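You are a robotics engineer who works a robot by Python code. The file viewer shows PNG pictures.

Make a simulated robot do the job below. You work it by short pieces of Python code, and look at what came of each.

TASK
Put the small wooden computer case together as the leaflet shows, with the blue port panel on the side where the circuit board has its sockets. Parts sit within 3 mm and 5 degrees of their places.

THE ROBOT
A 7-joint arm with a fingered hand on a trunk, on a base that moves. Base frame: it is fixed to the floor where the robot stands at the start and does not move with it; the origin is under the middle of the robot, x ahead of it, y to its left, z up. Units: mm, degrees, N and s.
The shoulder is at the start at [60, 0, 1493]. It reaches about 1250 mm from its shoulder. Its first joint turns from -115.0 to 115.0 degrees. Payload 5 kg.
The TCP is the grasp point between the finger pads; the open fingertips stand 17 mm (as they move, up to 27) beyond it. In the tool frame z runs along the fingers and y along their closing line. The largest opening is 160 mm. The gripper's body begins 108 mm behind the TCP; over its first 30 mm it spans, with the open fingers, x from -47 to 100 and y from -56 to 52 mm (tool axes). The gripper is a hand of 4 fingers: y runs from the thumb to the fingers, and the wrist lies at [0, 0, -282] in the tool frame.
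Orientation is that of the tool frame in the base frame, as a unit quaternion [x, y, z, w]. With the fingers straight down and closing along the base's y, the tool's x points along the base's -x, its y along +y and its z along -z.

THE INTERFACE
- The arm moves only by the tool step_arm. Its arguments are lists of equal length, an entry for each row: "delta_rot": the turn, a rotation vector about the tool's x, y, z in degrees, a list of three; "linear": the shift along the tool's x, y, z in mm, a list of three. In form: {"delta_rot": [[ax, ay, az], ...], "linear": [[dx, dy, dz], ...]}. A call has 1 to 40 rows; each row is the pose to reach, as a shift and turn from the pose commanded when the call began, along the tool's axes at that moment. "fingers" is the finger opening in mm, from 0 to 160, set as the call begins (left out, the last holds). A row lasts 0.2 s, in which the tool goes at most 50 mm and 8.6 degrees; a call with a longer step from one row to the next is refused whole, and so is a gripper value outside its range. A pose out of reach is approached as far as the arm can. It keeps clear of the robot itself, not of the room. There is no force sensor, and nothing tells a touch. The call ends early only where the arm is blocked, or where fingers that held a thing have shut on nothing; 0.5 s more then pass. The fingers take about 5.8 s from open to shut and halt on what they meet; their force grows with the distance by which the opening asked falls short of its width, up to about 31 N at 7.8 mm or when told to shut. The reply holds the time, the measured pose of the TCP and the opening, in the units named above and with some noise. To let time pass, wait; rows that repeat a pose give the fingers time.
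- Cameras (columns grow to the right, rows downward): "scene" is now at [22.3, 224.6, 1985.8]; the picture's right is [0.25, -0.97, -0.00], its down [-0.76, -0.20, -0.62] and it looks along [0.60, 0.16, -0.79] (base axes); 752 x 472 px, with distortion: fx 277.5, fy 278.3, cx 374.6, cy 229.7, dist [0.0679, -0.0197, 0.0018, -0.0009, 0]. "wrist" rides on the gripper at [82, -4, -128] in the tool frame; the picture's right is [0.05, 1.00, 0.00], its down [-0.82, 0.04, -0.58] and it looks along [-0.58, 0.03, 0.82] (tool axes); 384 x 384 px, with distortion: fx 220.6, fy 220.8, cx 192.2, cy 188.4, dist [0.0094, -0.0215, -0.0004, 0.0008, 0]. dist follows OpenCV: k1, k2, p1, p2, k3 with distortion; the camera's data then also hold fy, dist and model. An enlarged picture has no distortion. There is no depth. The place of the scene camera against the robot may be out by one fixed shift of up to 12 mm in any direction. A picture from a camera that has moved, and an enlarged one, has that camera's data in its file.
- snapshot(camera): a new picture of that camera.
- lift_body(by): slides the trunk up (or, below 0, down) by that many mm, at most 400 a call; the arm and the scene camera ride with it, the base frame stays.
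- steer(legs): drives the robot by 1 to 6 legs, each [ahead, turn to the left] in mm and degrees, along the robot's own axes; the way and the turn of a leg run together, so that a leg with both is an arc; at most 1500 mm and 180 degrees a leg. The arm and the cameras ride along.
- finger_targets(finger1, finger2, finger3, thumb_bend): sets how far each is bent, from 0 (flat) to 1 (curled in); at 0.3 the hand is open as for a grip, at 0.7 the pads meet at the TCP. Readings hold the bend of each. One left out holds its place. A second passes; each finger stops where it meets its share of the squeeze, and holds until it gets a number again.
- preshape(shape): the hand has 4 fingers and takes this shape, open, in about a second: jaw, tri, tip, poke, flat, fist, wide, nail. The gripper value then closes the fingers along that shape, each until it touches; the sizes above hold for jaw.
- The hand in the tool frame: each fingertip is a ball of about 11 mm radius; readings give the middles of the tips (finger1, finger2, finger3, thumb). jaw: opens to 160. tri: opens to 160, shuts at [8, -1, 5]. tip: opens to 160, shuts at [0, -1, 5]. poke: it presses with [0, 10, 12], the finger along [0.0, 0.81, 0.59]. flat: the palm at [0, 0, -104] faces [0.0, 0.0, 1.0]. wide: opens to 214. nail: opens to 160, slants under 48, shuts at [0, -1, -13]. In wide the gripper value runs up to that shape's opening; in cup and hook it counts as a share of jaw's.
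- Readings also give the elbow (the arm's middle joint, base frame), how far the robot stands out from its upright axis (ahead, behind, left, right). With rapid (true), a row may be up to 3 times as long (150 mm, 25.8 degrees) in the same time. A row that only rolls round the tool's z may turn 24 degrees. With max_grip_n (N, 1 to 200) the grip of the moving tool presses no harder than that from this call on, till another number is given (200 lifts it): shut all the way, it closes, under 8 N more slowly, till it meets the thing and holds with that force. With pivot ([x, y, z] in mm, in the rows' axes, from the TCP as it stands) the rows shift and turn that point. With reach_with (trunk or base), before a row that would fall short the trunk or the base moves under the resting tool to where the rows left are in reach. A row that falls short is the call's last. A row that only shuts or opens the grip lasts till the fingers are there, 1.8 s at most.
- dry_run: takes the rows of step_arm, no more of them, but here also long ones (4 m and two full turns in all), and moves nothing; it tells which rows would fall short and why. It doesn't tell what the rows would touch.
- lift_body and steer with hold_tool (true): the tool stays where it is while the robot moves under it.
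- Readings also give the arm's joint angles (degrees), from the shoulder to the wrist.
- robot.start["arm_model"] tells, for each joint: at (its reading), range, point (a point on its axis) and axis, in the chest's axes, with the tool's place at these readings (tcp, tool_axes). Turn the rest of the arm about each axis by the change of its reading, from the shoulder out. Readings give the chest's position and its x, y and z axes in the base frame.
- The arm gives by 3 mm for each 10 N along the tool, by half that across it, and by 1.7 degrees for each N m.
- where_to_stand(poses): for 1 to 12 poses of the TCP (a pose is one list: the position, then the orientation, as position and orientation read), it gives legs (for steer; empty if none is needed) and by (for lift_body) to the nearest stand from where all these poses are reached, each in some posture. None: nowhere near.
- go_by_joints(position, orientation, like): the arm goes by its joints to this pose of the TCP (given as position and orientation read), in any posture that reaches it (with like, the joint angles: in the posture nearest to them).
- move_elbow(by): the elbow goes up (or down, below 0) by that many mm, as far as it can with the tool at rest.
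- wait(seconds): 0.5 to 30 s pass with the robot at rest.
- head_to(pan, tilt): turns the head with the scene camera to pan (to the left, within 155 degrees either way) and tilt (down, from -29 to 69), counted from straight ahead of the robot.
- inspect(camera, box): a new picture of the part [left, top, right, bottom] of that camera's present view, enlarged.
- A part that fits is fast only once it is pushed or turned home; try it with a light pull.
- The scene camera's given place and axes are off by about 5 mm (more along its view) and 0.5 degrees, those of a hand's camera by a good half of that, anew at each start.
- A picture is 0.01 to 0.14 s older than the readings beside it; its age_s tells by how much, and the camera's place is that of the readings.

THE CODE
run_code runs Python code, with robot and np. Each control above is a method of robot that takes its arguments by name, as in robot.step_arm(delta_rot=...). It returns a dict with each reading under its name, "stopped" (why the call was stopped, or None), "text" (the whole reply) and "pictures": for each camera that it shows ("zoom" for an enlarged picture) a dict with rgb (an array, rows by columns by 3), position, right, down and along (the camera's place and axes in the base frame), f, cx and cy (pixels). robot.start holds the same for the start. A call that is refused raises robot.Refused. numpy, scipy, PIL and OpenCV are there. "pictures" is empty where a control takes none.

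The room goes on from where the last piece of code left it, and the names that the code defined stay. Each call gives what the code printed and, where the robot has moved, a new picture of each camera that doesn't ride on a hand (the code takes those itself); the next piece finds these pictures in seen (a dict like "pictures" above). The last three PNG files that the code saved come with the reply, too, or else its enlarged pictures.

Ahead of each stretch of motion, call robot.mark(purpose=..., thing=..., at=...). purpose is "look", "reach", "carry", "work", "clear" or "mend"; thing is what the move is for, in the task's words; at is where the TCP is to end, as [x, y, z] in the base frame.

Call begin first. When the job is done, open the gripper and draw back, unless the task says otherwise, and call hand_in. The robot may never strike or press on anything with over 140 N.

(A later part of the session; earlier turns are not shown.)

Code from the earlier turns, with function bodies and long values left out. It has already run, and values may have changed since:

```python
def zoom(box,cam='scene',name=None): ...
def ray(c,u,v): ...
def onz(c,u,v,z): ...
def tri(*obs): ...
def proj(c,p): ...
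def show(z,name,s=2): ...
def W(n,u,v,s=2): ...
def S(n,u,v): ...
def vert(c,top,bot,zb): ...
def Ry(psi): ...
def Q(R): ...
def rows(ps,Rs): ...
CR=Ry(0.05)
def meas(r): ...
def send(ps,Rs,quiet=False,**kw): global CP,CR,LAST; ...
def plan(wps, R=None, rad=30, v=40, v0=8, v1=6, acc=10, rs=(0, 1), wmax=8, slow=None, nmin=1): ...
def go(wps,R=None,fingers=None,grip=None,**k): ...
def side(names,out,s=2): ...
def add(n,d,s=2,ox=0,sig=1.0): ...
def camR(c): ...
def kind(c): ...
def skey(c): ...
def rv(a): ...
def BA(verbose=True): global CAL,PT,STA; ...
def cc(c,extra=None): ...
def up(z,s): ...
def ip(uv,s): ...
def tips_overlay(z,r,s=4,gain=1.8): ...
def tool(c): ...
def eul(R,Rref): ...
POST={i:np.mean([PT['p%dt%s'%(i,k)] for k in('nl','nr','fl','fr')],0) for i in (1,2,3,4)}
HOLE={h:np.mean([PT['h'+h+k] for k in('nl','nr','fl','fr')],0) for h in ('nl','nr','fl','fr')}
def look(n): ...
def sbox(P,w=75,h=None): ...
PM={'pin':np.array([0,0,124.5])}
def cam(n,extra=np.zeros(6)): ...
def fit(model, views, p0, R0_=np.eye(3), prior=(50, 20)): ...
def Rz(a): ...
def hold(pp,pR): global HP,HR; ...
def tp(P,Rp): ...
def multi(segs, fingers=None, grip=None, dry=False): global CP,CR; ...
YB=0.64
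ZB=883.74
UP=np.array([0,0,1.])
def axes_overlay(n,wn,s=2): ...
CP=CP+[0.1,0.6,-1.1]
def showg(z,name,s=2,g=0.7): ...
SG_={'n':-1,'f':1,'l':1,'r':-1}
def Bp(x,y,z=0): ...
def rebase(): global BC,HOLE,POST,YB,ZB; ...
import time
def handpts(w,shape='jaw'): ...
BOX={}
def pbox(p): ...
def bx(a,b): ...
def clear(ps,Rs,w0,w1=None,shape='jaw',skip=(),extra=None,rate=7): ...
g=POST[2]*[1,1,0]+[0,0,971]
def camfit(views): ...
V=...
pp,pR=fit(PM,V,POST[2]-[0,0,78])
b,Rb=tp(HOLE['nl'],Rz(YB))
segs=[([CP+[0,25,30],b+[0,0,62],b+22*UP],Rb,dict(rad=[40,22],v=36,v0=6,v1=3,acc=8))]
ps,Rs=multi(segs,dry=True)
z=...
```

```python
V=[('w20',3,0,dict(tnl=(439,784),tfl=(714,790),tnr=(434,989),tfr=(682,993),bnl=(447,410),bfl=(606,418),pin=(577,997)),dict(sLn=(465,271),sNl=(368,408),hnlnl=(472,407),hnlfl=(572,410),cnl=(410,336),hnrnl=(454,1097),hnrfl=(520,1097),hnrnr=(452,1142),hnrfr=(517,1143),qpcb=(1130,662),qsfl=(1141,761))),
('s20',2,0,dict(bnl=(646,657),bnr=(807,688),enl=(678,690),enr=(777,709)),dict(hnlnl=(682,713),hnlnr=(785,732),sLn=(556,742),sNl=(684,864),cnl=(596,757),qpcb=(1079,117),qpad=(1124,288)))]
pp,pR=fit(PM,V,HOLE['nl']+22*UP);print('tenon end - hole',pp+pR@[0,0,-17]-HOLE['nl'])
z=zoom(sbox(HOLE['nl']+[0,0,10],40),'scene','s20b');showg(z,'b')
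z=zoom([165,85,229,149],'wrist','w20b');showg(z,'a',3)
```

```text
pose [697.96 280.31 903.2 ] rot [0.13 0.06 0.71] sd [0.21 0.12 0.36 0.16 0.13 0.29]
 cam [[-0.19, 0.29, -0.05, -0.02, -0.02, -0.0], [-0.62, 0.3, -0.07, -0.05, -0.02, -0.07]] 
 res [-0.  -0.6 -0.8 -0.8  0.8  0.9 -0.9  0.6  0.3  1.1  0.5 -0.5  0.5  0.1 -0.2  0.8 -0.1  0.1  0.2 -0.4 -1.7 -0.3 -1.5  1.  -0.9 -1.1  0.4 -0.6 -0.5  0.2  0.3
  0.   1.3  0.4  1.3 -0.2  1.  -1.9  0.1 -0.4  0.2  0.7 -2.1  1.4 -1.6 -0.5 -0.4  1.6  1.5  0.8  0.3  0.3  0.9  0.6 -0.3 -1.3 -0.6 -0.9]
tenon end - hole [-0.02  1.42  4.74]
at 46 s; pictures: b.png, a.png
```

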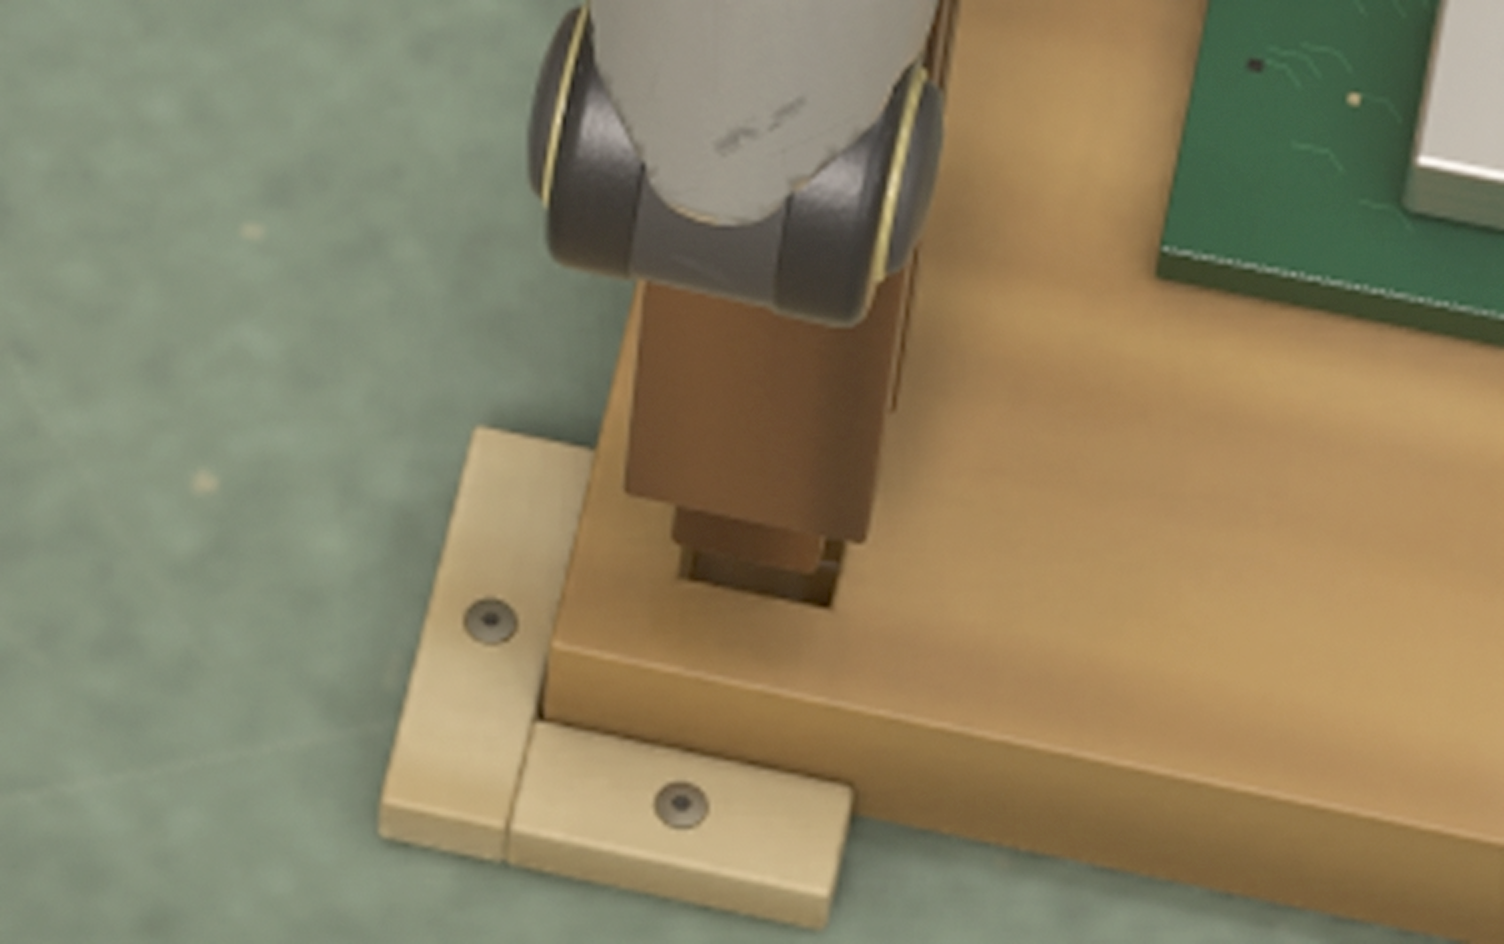

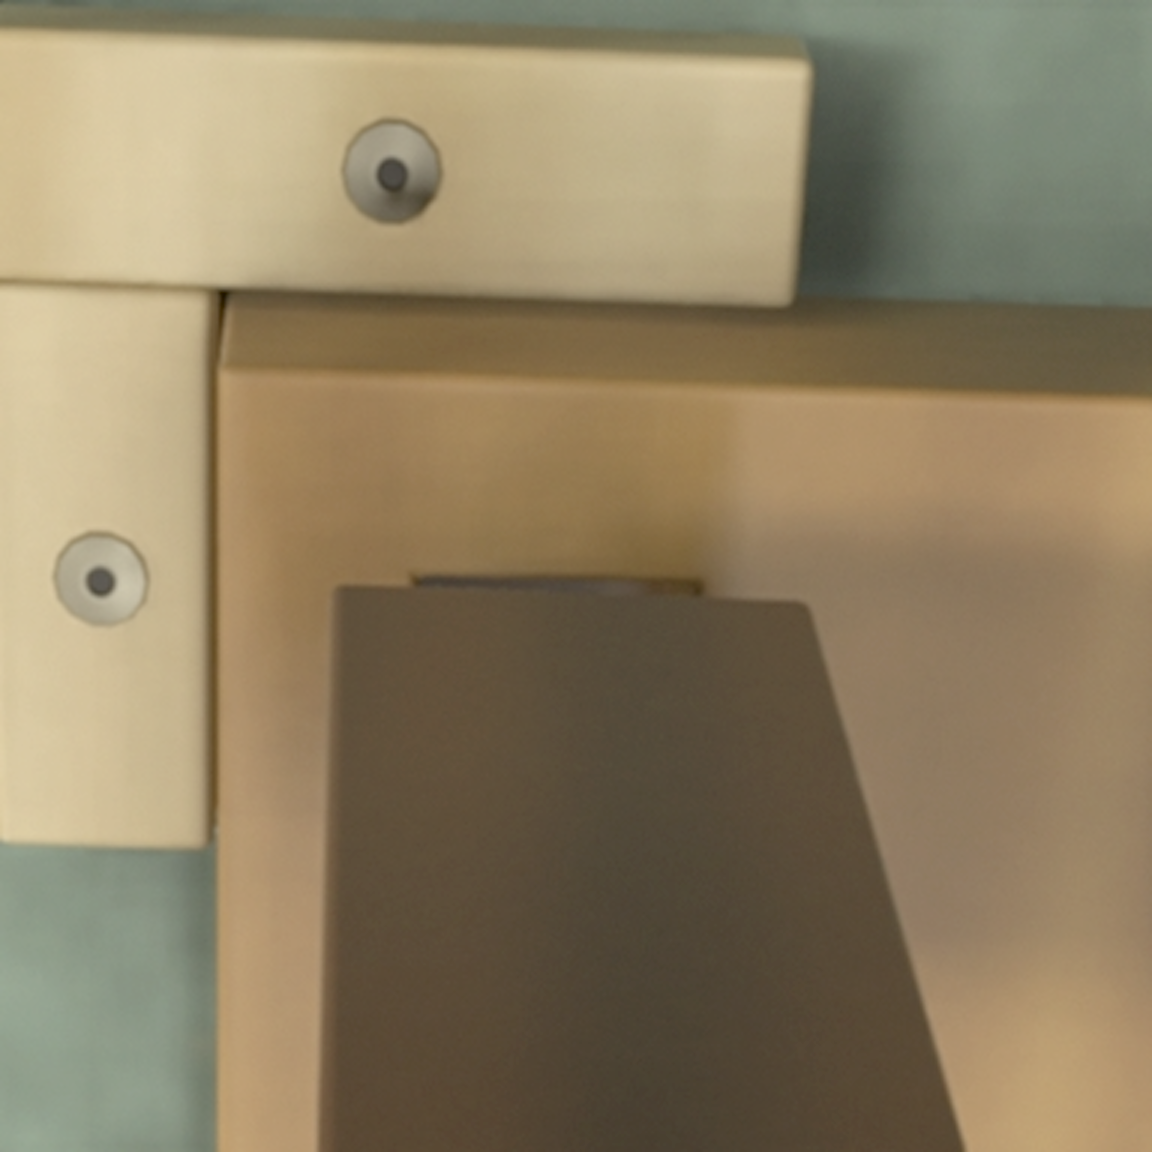

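```python
V=[('w20',3,0,dict(tnl=(439,784),tfl=(714,790),tnr=(434,989),tfr=(682,993),pin=(577,997)),dict(hnrnl=(454,1097),hnrfl=(520,1097),qpcb=(1130,662))),
('w20b',3,0,dict(bnl=(334,585),bfl=(806,602)),dict(hnlnl=(410,572),hnlfl=(702,582))),
('s20b',2,0,dict(bnl=(624,493),bnr=(866,543),enl=(671,544),enr=(817,574)),dict(hnlnl=(678,578),hnlnr=(833,609)))]
pp,pR=fit(PM,V,HOLE['nl']+22*UP);d=pp+pR@[0,0,-17]-HOLE['nl'];print('tenon end - hole',d)
b=CP-d*[1,1,0]
r=send([b-[0,0,1.5],b-[0,0,3]],[CR]*2);time.sleep(.8)
z=zoom(sbox(HOLE['nl']+[0,0,10],40),'scene','s21b');showg(z,'b')
z=zoom([165,85,229,149],'wrist','w21b');showg(z,'a',3)
```

```text
pose [697.72 280.52 903.31] rot [0.15 0.12 0.6 ] sd [0.12 0.09 0.25 0.12 0.1  0.21]
 cam [[-0.26, 0.19, 0.01, -0.02, -0.02, 0.0], [-0.69, 0.27, -0.14, -0.02, -0.03, -0.03]] 
 res [-0.1 -0.7 -0.8 -0.8  0.6  1.  -1.1  0.7  0.5  0.2 -0.5 -0.7  0.8 -0.2  1.5  0.6 -0.1  0.3  0.7 -0.3  0.5  0.2 -2.2 -0.1  1.  -1.1 -1.  -1.5  0.7  1.6 -0.9
  1.6 -0.8 -0.5  0.5  0.5]
tenon end - hole [-0.28  1.63  4.85]
n 2 stopped None t 46.7 pos [696.7 277.9 987.8] err [ 0.35 -0.55 -0.29] roterr [ 0.27 -0.04 -0.37] w 22.5
  tips [[29.9, 94.7, 4.1], [-0.2, 21.2, 5.3], [-30.8, 95.0, 4.2], [0.3, -20.9, 3.1]] 
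  q [-2.7, 30.8, 33.7, 121.7, -30.9, 34.3, 58.3] chest [164.9, -0.8, 1212.4]
at 47 s; pictures: scene, b.png, a.png
```

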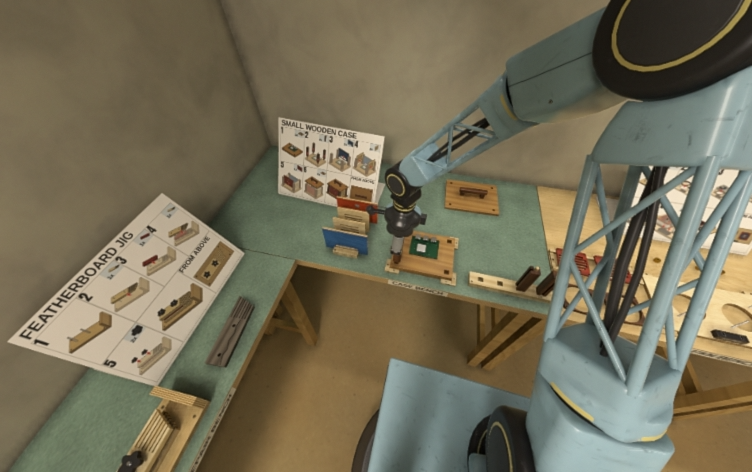

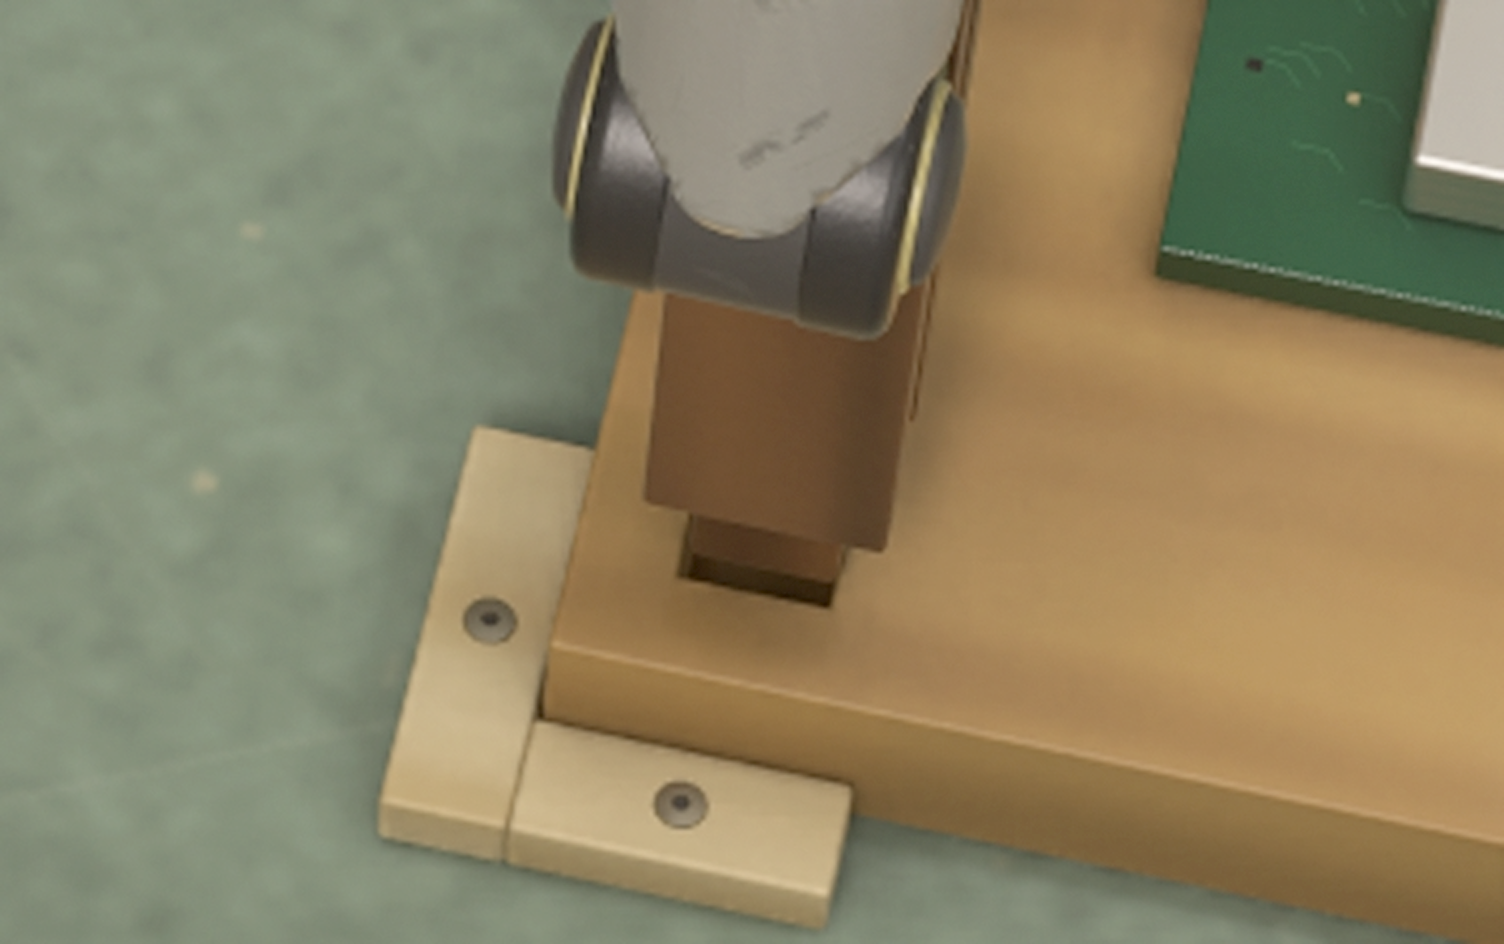

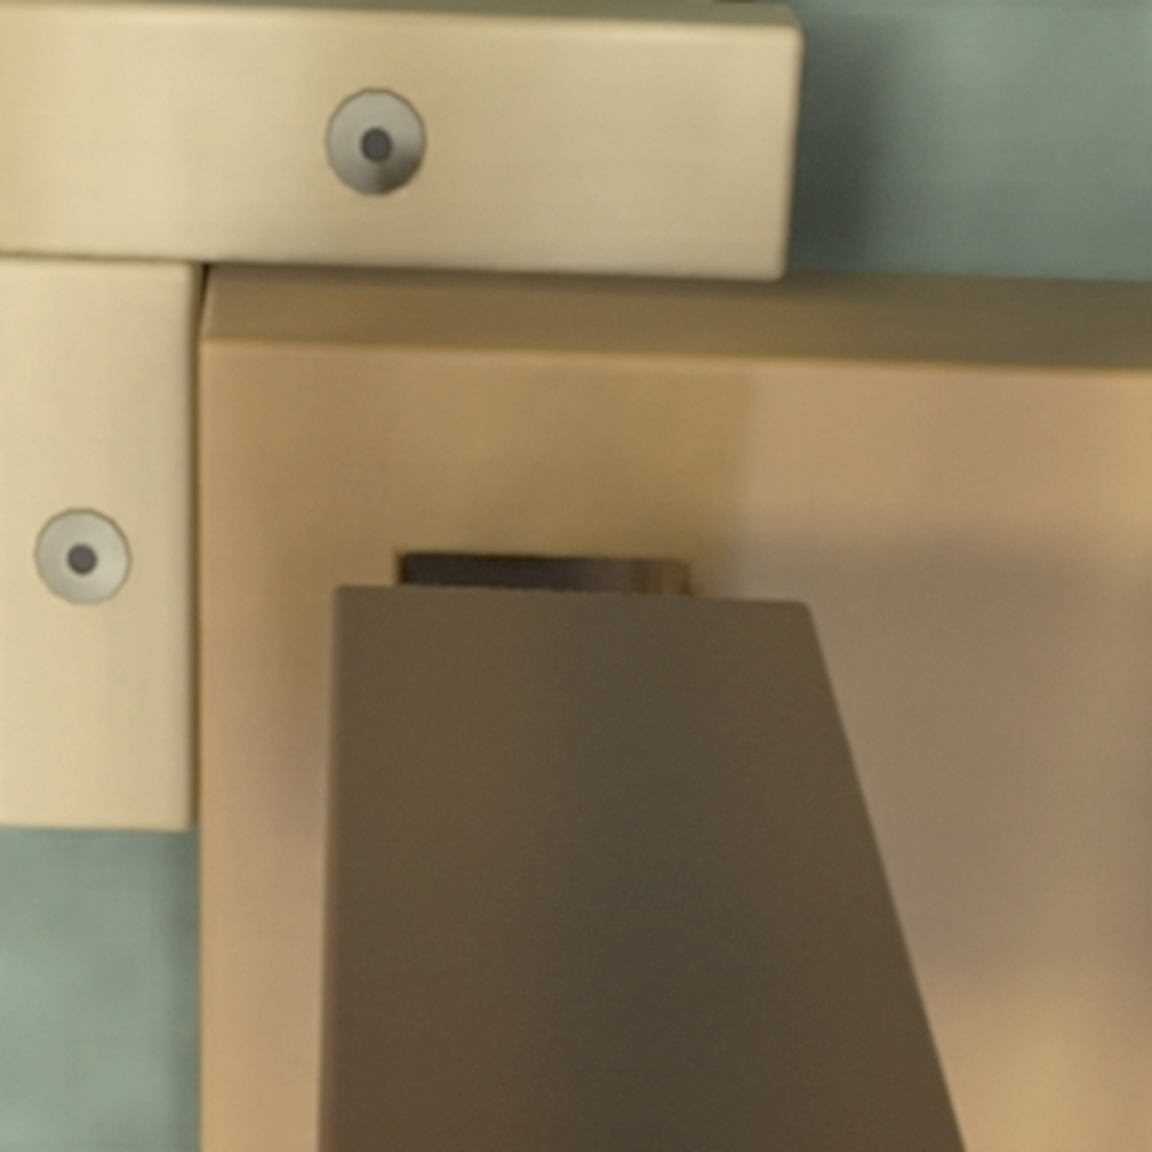

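```python
z=look('w21')
V=[('w21',3,0,dict(tnl=(439,784),tfl=(714,790),tnr=(434,989),tfr=(682,993),pin=(577,997)),{}),
('w21b',3,0,dict(bnl=(334,585),bfl=(806,602)),dict(hnlnl=(395,548),hnlfl=(692,560))),
('s21b',2,0,dict(bnl=(644,502),bnr=(886,552),enl=(691,553),enr=(837,583)),dict(hnlnl=(678,577),hnlnr=(833,608)))]
pp,pR=fit(PM,V,HOLE['nl']+19*UP);d=pp+pR@[0,0,-17]-HOLE['nl'];print('tenon end - hole',d)
if np.abs(d[:2]).max()<1.2:
    b=CP-.8*d*[1,1,0];seat=b-[0,0,d[2]+17]
    r=send([b-[0,0,1],b-[0,0,3],b-[0,0,6]],[CR]*3);time.sleep(.6)
    z=zoom(sbox(HOLE['nl']+[0,0,10],40),'scene','s22b');showg(z,'b',1)
    z=zoom([165,85,229,149],'wrist','w22b');look('w22');side(['w22b','w22'],'a')
```

```text
tool by cam [696.95 278.32 989.4 ] err [ 0.6  -0.13  1.3 ] [ 0.37 -0.06 -0.16]
pose [698.63 278.39 900.7 ] rot [0.16 0.08 0.6 ] sd [0.12 0.09 0.25 0.12 0.09 0.21]
 cam [[-0.26, 0.24, 0.01, -0.02, -0.02, 0.0], [-0.18, 0.21, -0.12, -0.04, -0.0, -0.02]] 
 res [-0.2 -0.8 -0.6 -0.9  0.4  1.2 -0.9  0.9  0.5  0.3 -0.1  0.3  0.9 -0.3  1.1  0.6 -2.  -0.7  1.4 -0.9 -1.1 -1.3  0.7  1.6 -1.1  1.5 -0.7 -0.6  0.5  0.4]
tenon end - hole [ 0.64 -0.49  2.24]
n 3 stopped None t 47.5 pos [697.6 278.  982.2] err [ 1.76 -0.85  0.11] roterr [ 0.27 -0.04 -0.37] w 22.5
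  tips [[29.9, 94.7, 4.1], [-0.2, 21.2, 5.3], [-30.8, 95.0, 4.2], [0.3, -20.9, 3.1]] 
  q [-3.2, 31.3, 33.2, 121.8, -31.3, 33.8, 58.7] chest [165.0, -0.7, 1212.4]
tool by cam [695.81 278.12 982.85] err [-0.03 -0.72  0.76] [ 0.33 -0.06 -0.19]
at 48 s; pictures: scene, b.png, a.png
```

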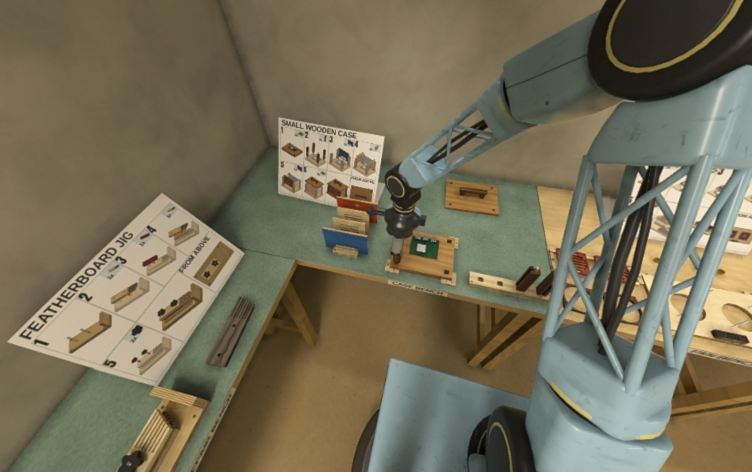

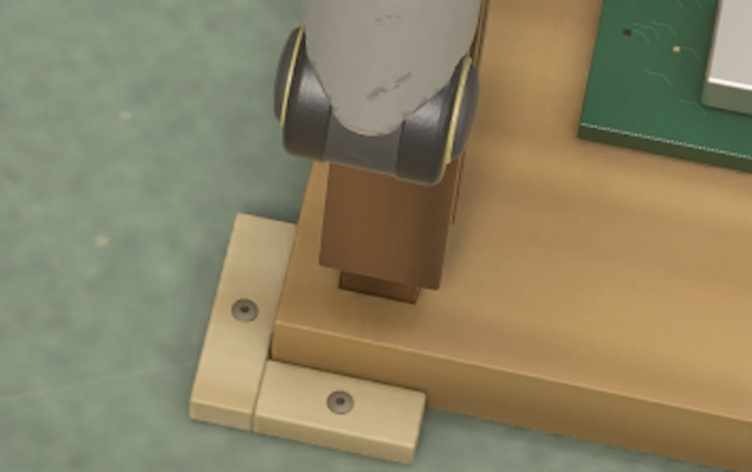

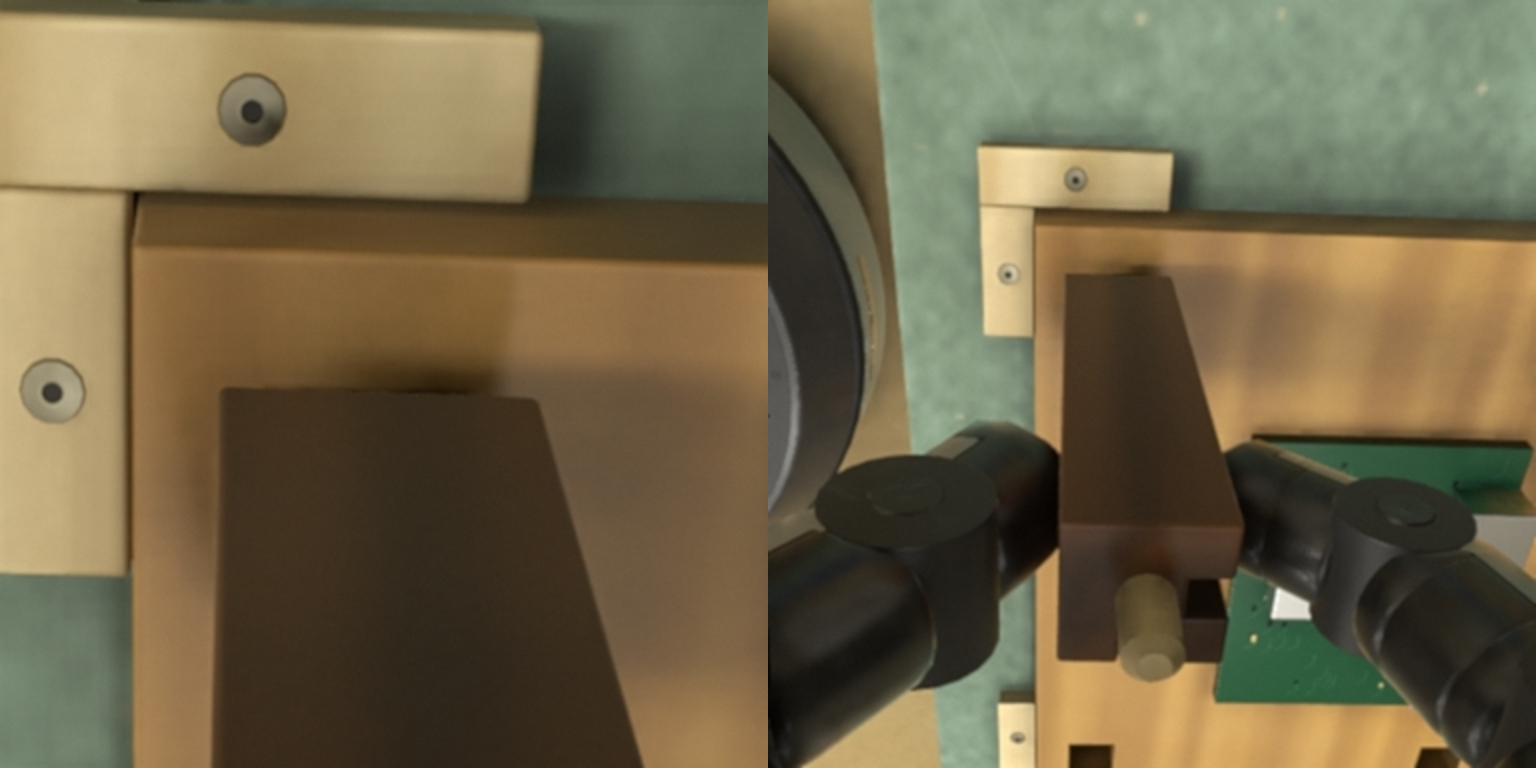

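```python
r=send([seat+[0,0,d] for d in (8,2,-2)],[CR]*3);time.sleep(.5)
z=zoom(sbox(HOLE['nl']+[0,0,10],40),'scene','s23b');showg(z,'b',1)
look('w23')
robot.mark(purpose='clear',thing='second corner post',at=(CP+[0,0,75]).tolist())
r=send([CP],[CR],fingers=44);time.sleep(.3)
look('w24');side(['w23','w24'],'a')
```

```text
n 3 stopped None t 48.8 pos [696.2 277.6 969.1] err [ 0.36 -1.25  2.24] roterr [ 0.02  0.04 -0.05] w 22.7
  tips [[29.9, 94.7, 4.1], [-0.2, 21.2, 5.3], [-30.8, 95.0, 4.2], [-0.1, -21.3, 2.9]] 
  q [-4.3, 32.6, 32.2, 121.9, -33.4, 32.8, 60.7] chest [164.6, -0.9, 1212.6]
tool by cam [695.31 278.76 969.86] err [-0.53 -0.09  3.  ] [-0.03 -0.04 -0.02]
n 1 stopped None t 50.5 pos [695.4 278.9 967.3] err [-0.44  0.05  0.44] roterr [-0.22 -0.04 -0.22] w 45.1
  tips [[30.2, 123.5, -14.4], [-0.2, 32.2, 6.4], [-30.6, 123.5, -14.7], [0.5, -34.9, 4.3]] 
  q [-4.5, 32.7, 32.0, 122.0, -33.6, 32.6, 60.9] chest [164.9, -0.8, 1212.5]
tool by cam [697.03 278.27 968.25] err [ 1.19 -0.57  1.39] [-0.15 -0.12 -0.05]
at 50 s; pictures: scene, b.png, a.png
```

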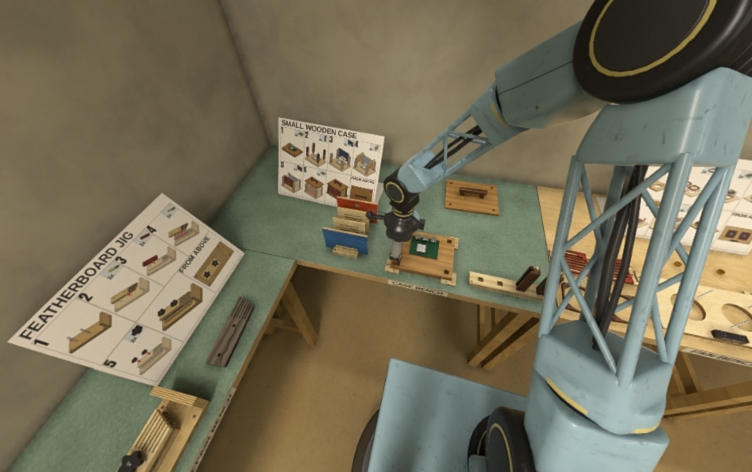

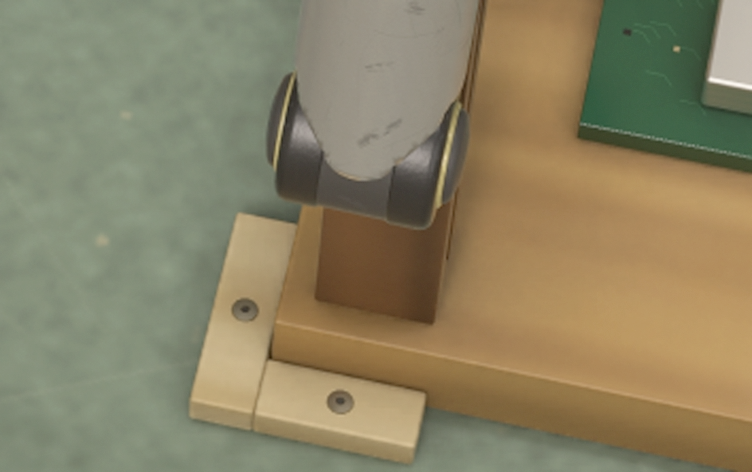

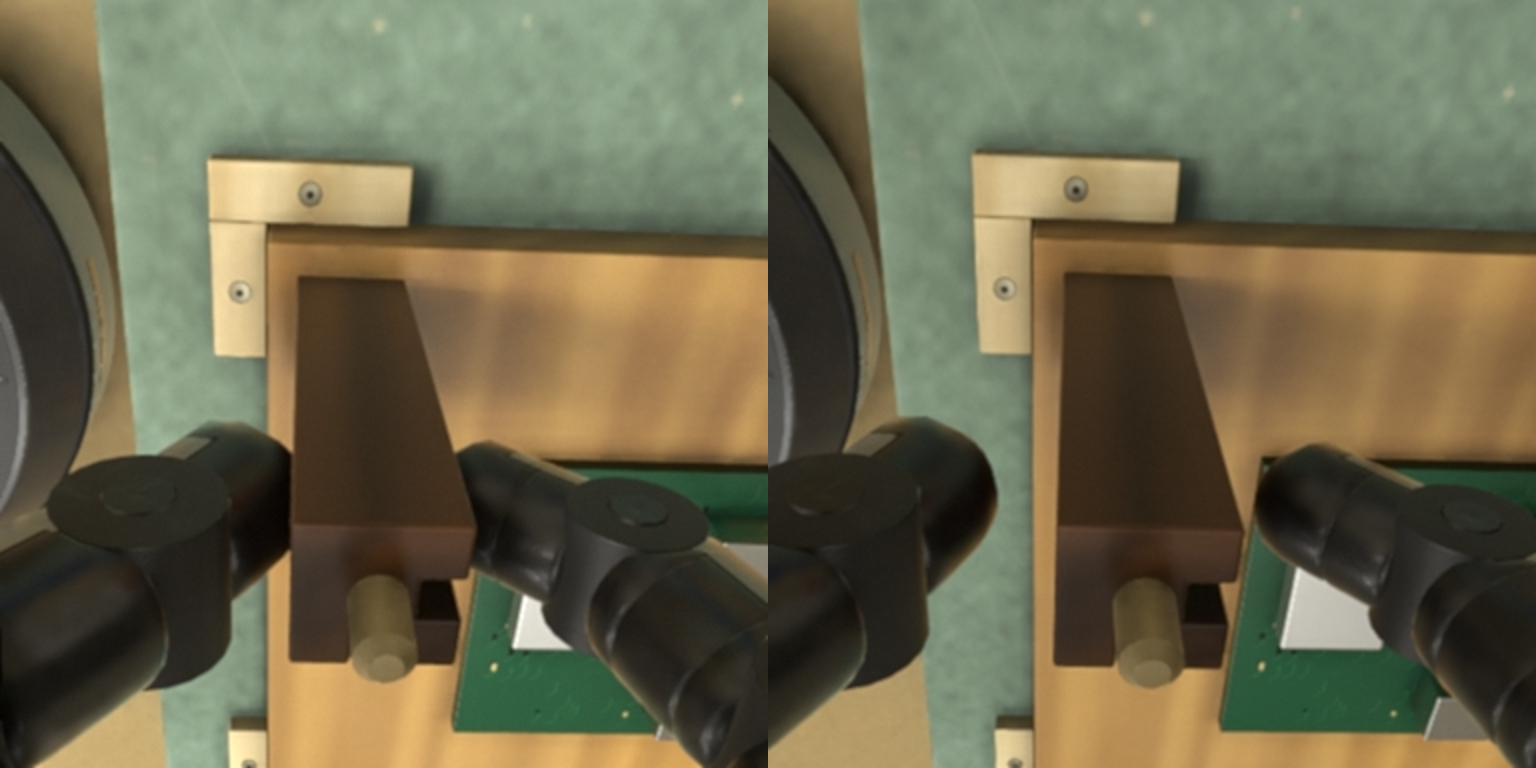

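```python
del BOX['p2'];BOX['nl']=pbox(HOLE['nl'])
g=POST[3]*[1,1,0]+[-0.3,0.5,971]
segs=[([CP+[1,0,78],g+[0,0,70],g],Ry(-90+YB),dict(rad=[35,40],rs=(.1,.7)))]
ps,Rs=multi(segs,dry=True)
if clear(ps,Rs,45,45,'tip')>2:
    robot.mark(purpose='reach',thing='third corner post',at=g.tolist())
    r=multi(segs);time.sleep(.6)
    show(look('w25'),'a',3)
```

```text
16 every row is in reach
fingertips at the last pose, as now bent (base frame): [[826.0, -90.0, 987.0], [734.0, -121.0, 966.0], [826.0, -150.0, 986.0], [667.0, -121.0, 968.0]]
clear {'p3': (9.2, 15), 'p4': (39.6, 14), 'fl': (4.8, 0), 'nl': (7.6, 0)}
n 16 stopped None t 54.2 pos [ 700.8 -122.   972.5] err [-1.71 -1.6   1.5 ] roterr [-0.    0.   -0.19] w 45.1
  tips [[30.3, 124.3, -15.2], [-0.2, 32.2, 6.4], [-29.5, 123.8, -15.0], [0.5, -34.9, 4.3]] 
  q [41.2, 28.4, 31.4, 128.9, -29.9, 29.8, 12.9] chest [164.7, -1.0, 1212.5]
tool by cam [ 702.07 -121.7   973.18] err [-0.44 -1.3   2.18] [ 0.16 -0.08  0.  ]
at 54 s; pictures: scene, a.png
```

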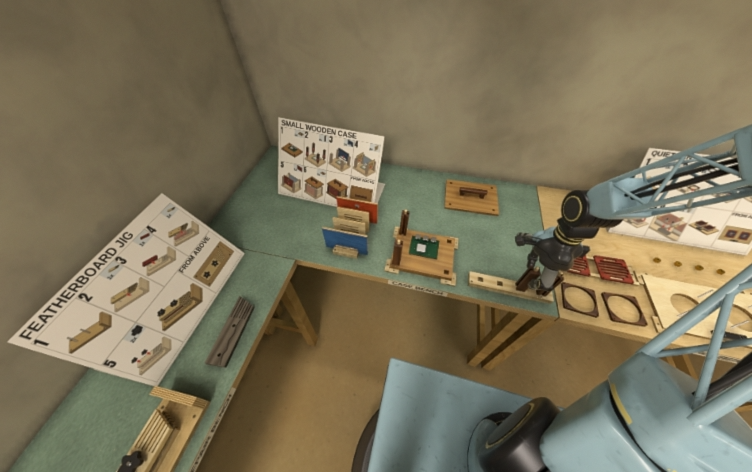

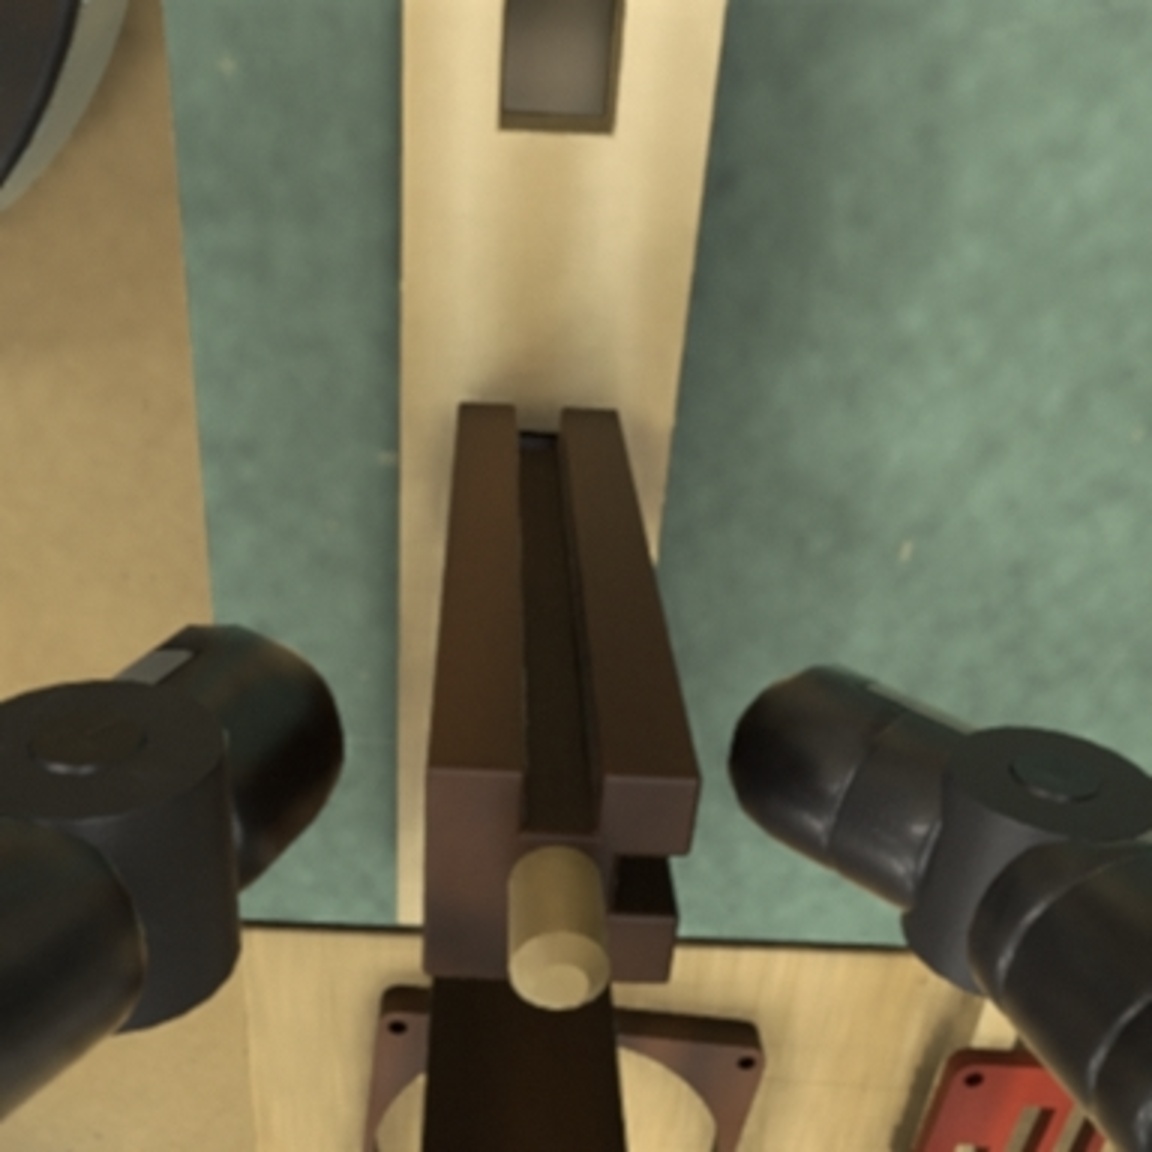

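```python
b=CP+[-0.7,0.8,-0.5]
r=send([b]*6,[CR]*6,fingers=0,max_grip_n=16)
robot.mark(purpose='carry',thing='third corner post',at=(HOLE['nr']+[0,0,88]).tolist())
r=send([b+[0,0,d] for d in (2,7,13,20,27,32)],[CR]*6);time.sleep(.6)
show(look('w26'),'a',3)
z=zoom(sbox(g-[0,0,10],80),'scene','s26');showg(z,'b')
```

```text
n 6 stopped None t 55.8 pos [ 701.1 -120.5  970. ] err [-0.71 -0.9  -0.5 ] roterr [ 0.   -0.16 -0.19] w 23.8
  tips [[29.4, 119.6, -9.6], [0.8, 19.7, 4.5], [-30.1, 118.6, -11.6], [0.1, -21.8, 3.4]] 
  q [40.9, 28.4, 31.2, 129.0, -30.1, 29.5, 13.2] chest [165.0, -1.0, 1212.5]
n 6 stopped None t 57.4 pos [ 702.  -119.3 1003.3] err [0.19 0.3  0.8 ] roterr [ 0.   -0.16 -0.19] w 23.7
  tips [[30.2, 94.2, 4.3], [0.8, 19.7, 4.5], [-30.6, 94.8, 5.6], [0.1, -21.8, 3.4]] 
  q [43.6, 25.2, 34.2, 128.5, -26.2, 33.0, 9.8] chest [164.7, -0.9, 1212.5]
tool by cam [ 701.69 -120.33 1003.23] err [-0.12 -0.72  0.73] [ 0.06 -0.16 -0.02]
at 57 s; pictures: scene, a.png, b.png
```

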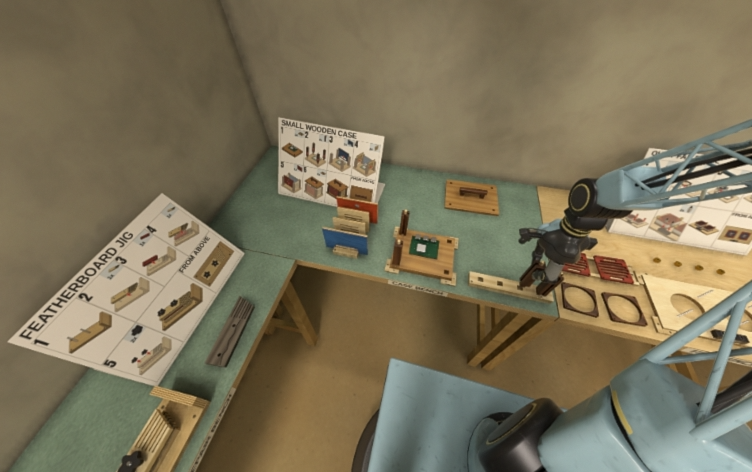

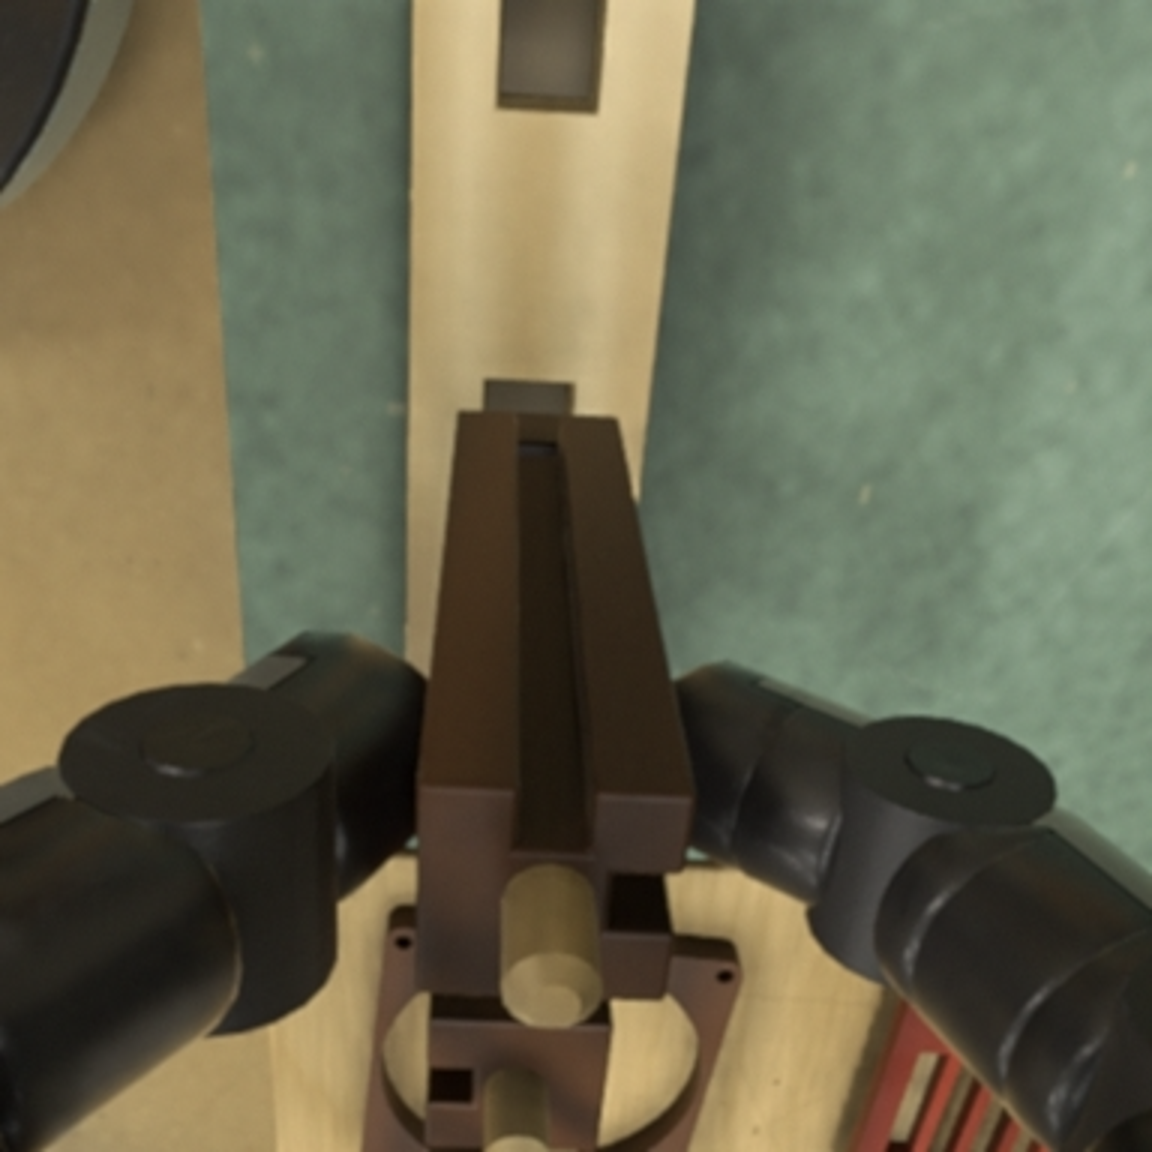

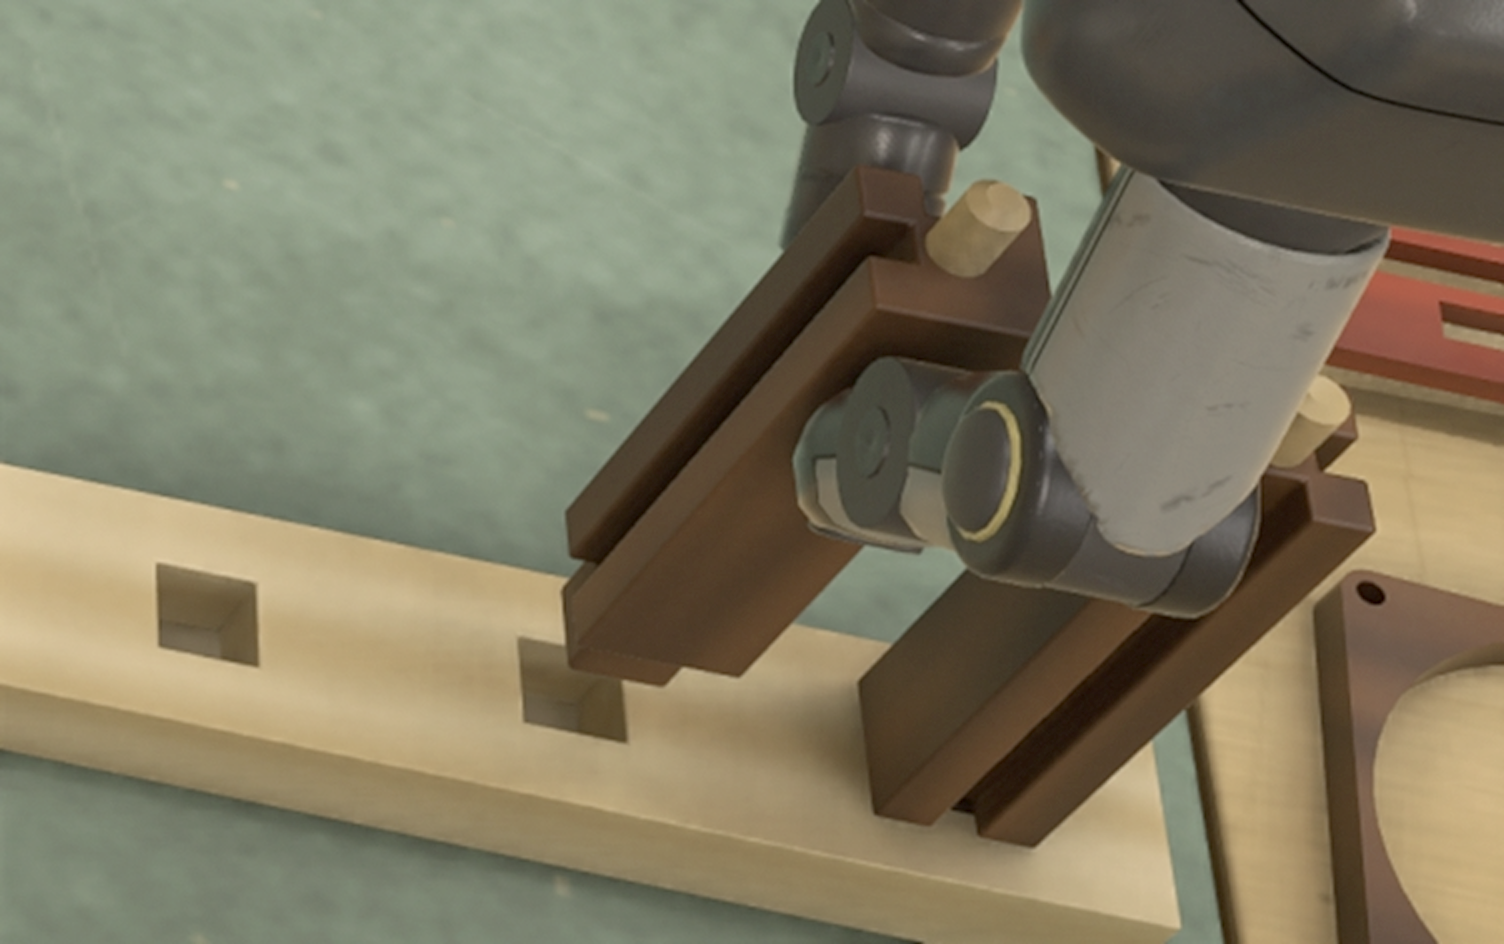

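```python
V=[('w26',3,0,dict(tnl=(420,784),tfl=(694,797),tnr=(415,991),tfr=(664,1000),bnl=(458,410),bfl=(616,418),pin=(551,1004)),dict(r2nr=(497,108),r2fr=(599,114),r3nl=(484,378),r3fl=(575,383))),
('s26',2,0,dict(tnl=(876,307),tfl=(859,166),bnr=(738,677),bfl=(565,512),pin=(1004,201),enr=(665,687),enl=(570,667)),dict(p4tnr=(1376,531),p4bnl=(875,813),p4bnr=(1033,848),p4bfl=(858,683),r2nl=(158,646),r2nr=(260,667),r3nl=(525,722),r3nr=(628,743)))]
pp,pR=fit(PM,V,POST[3]-[0,0,78]);hold(pp,pR)
b,Rb=tp(HOLE['nr']+[0,-.5,0],Rz(YB));print(b,eul(Rb,CR))
segs=[([CP+[0,25,14],b+[0,0,46],b+20.5*UP],Rb,dict(rad=[40,18],v=36,v0=6,v1=3,acc=8))]
r=multi(segs);time.sleep(.8)
show(look('w27'),'a',3)
z=zoom(sbox(HOLE['nr']+[0,0,25],40),'scene','s27b');showg(z,'b')
z=zoom([165,85,229,149],'wrist','w27b');showg(z,'c',3)
```

```text
pose [ 703.5  -120.91  914.43] rot [ 0.02 -0.7   1.05] sd [0.23 0.18 0.33 0.07 0.09 0.25]
 cam [[-0.09, 0.2, 0.07, -0.02, -0.01, 0.0], [-0.27, 0.17, 0.17, -0.04, 0.04, 0.02]] 
 res [-0.7  0.4 -0.2 -0.3  0.8  0.2 -1.   0.7  1.   0.1  2.  -0.1 -0.2 -0.7 -1.4  0.6 -0.2  0.6 -0.5 -0.7  1.  -0.8  0.5  0.7 -0.9 -1.1  2.1 -0.1  1.  -1.8  0.1
 -1.  -0.8  1.9 -2.9  2.4 -1.5  0.2 -0.8  0.7  0.3 -0.5 -0.  -0.8  0.9  0.5  1.6  0.6 -0.9 -0.5  0.7 -0.1]
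held at [-1.33  1.68 88.07]
[699.37 109.79 969.54] [-0.02  0.7  -0.37]
n 11 stopped None t 60.0 pos [698.9 109.6 990. ] err [-0.47 -0.19 -0.04] roterr [-0.07  0.03 -0.31] w 23.7
  tips [[30.2, 94.2, 4.3], [0.8, 19.7, 4.5], [-30.3, 94.8, 3.2], [0.1, -21.8, 3.4]] 
  q [16.8, 26.6, 34.6, 128.9, -27.9, 32.5, 38.9] chest [164.9, -0.9, 1212.5]
tool by cam [698.22 109.65 990.81] err [-1.16 -0.14  0.77] [ 0.12 -0.08 -0.1 ]
at 60 s; pictures: scene, a.png, b.png, c.png
```

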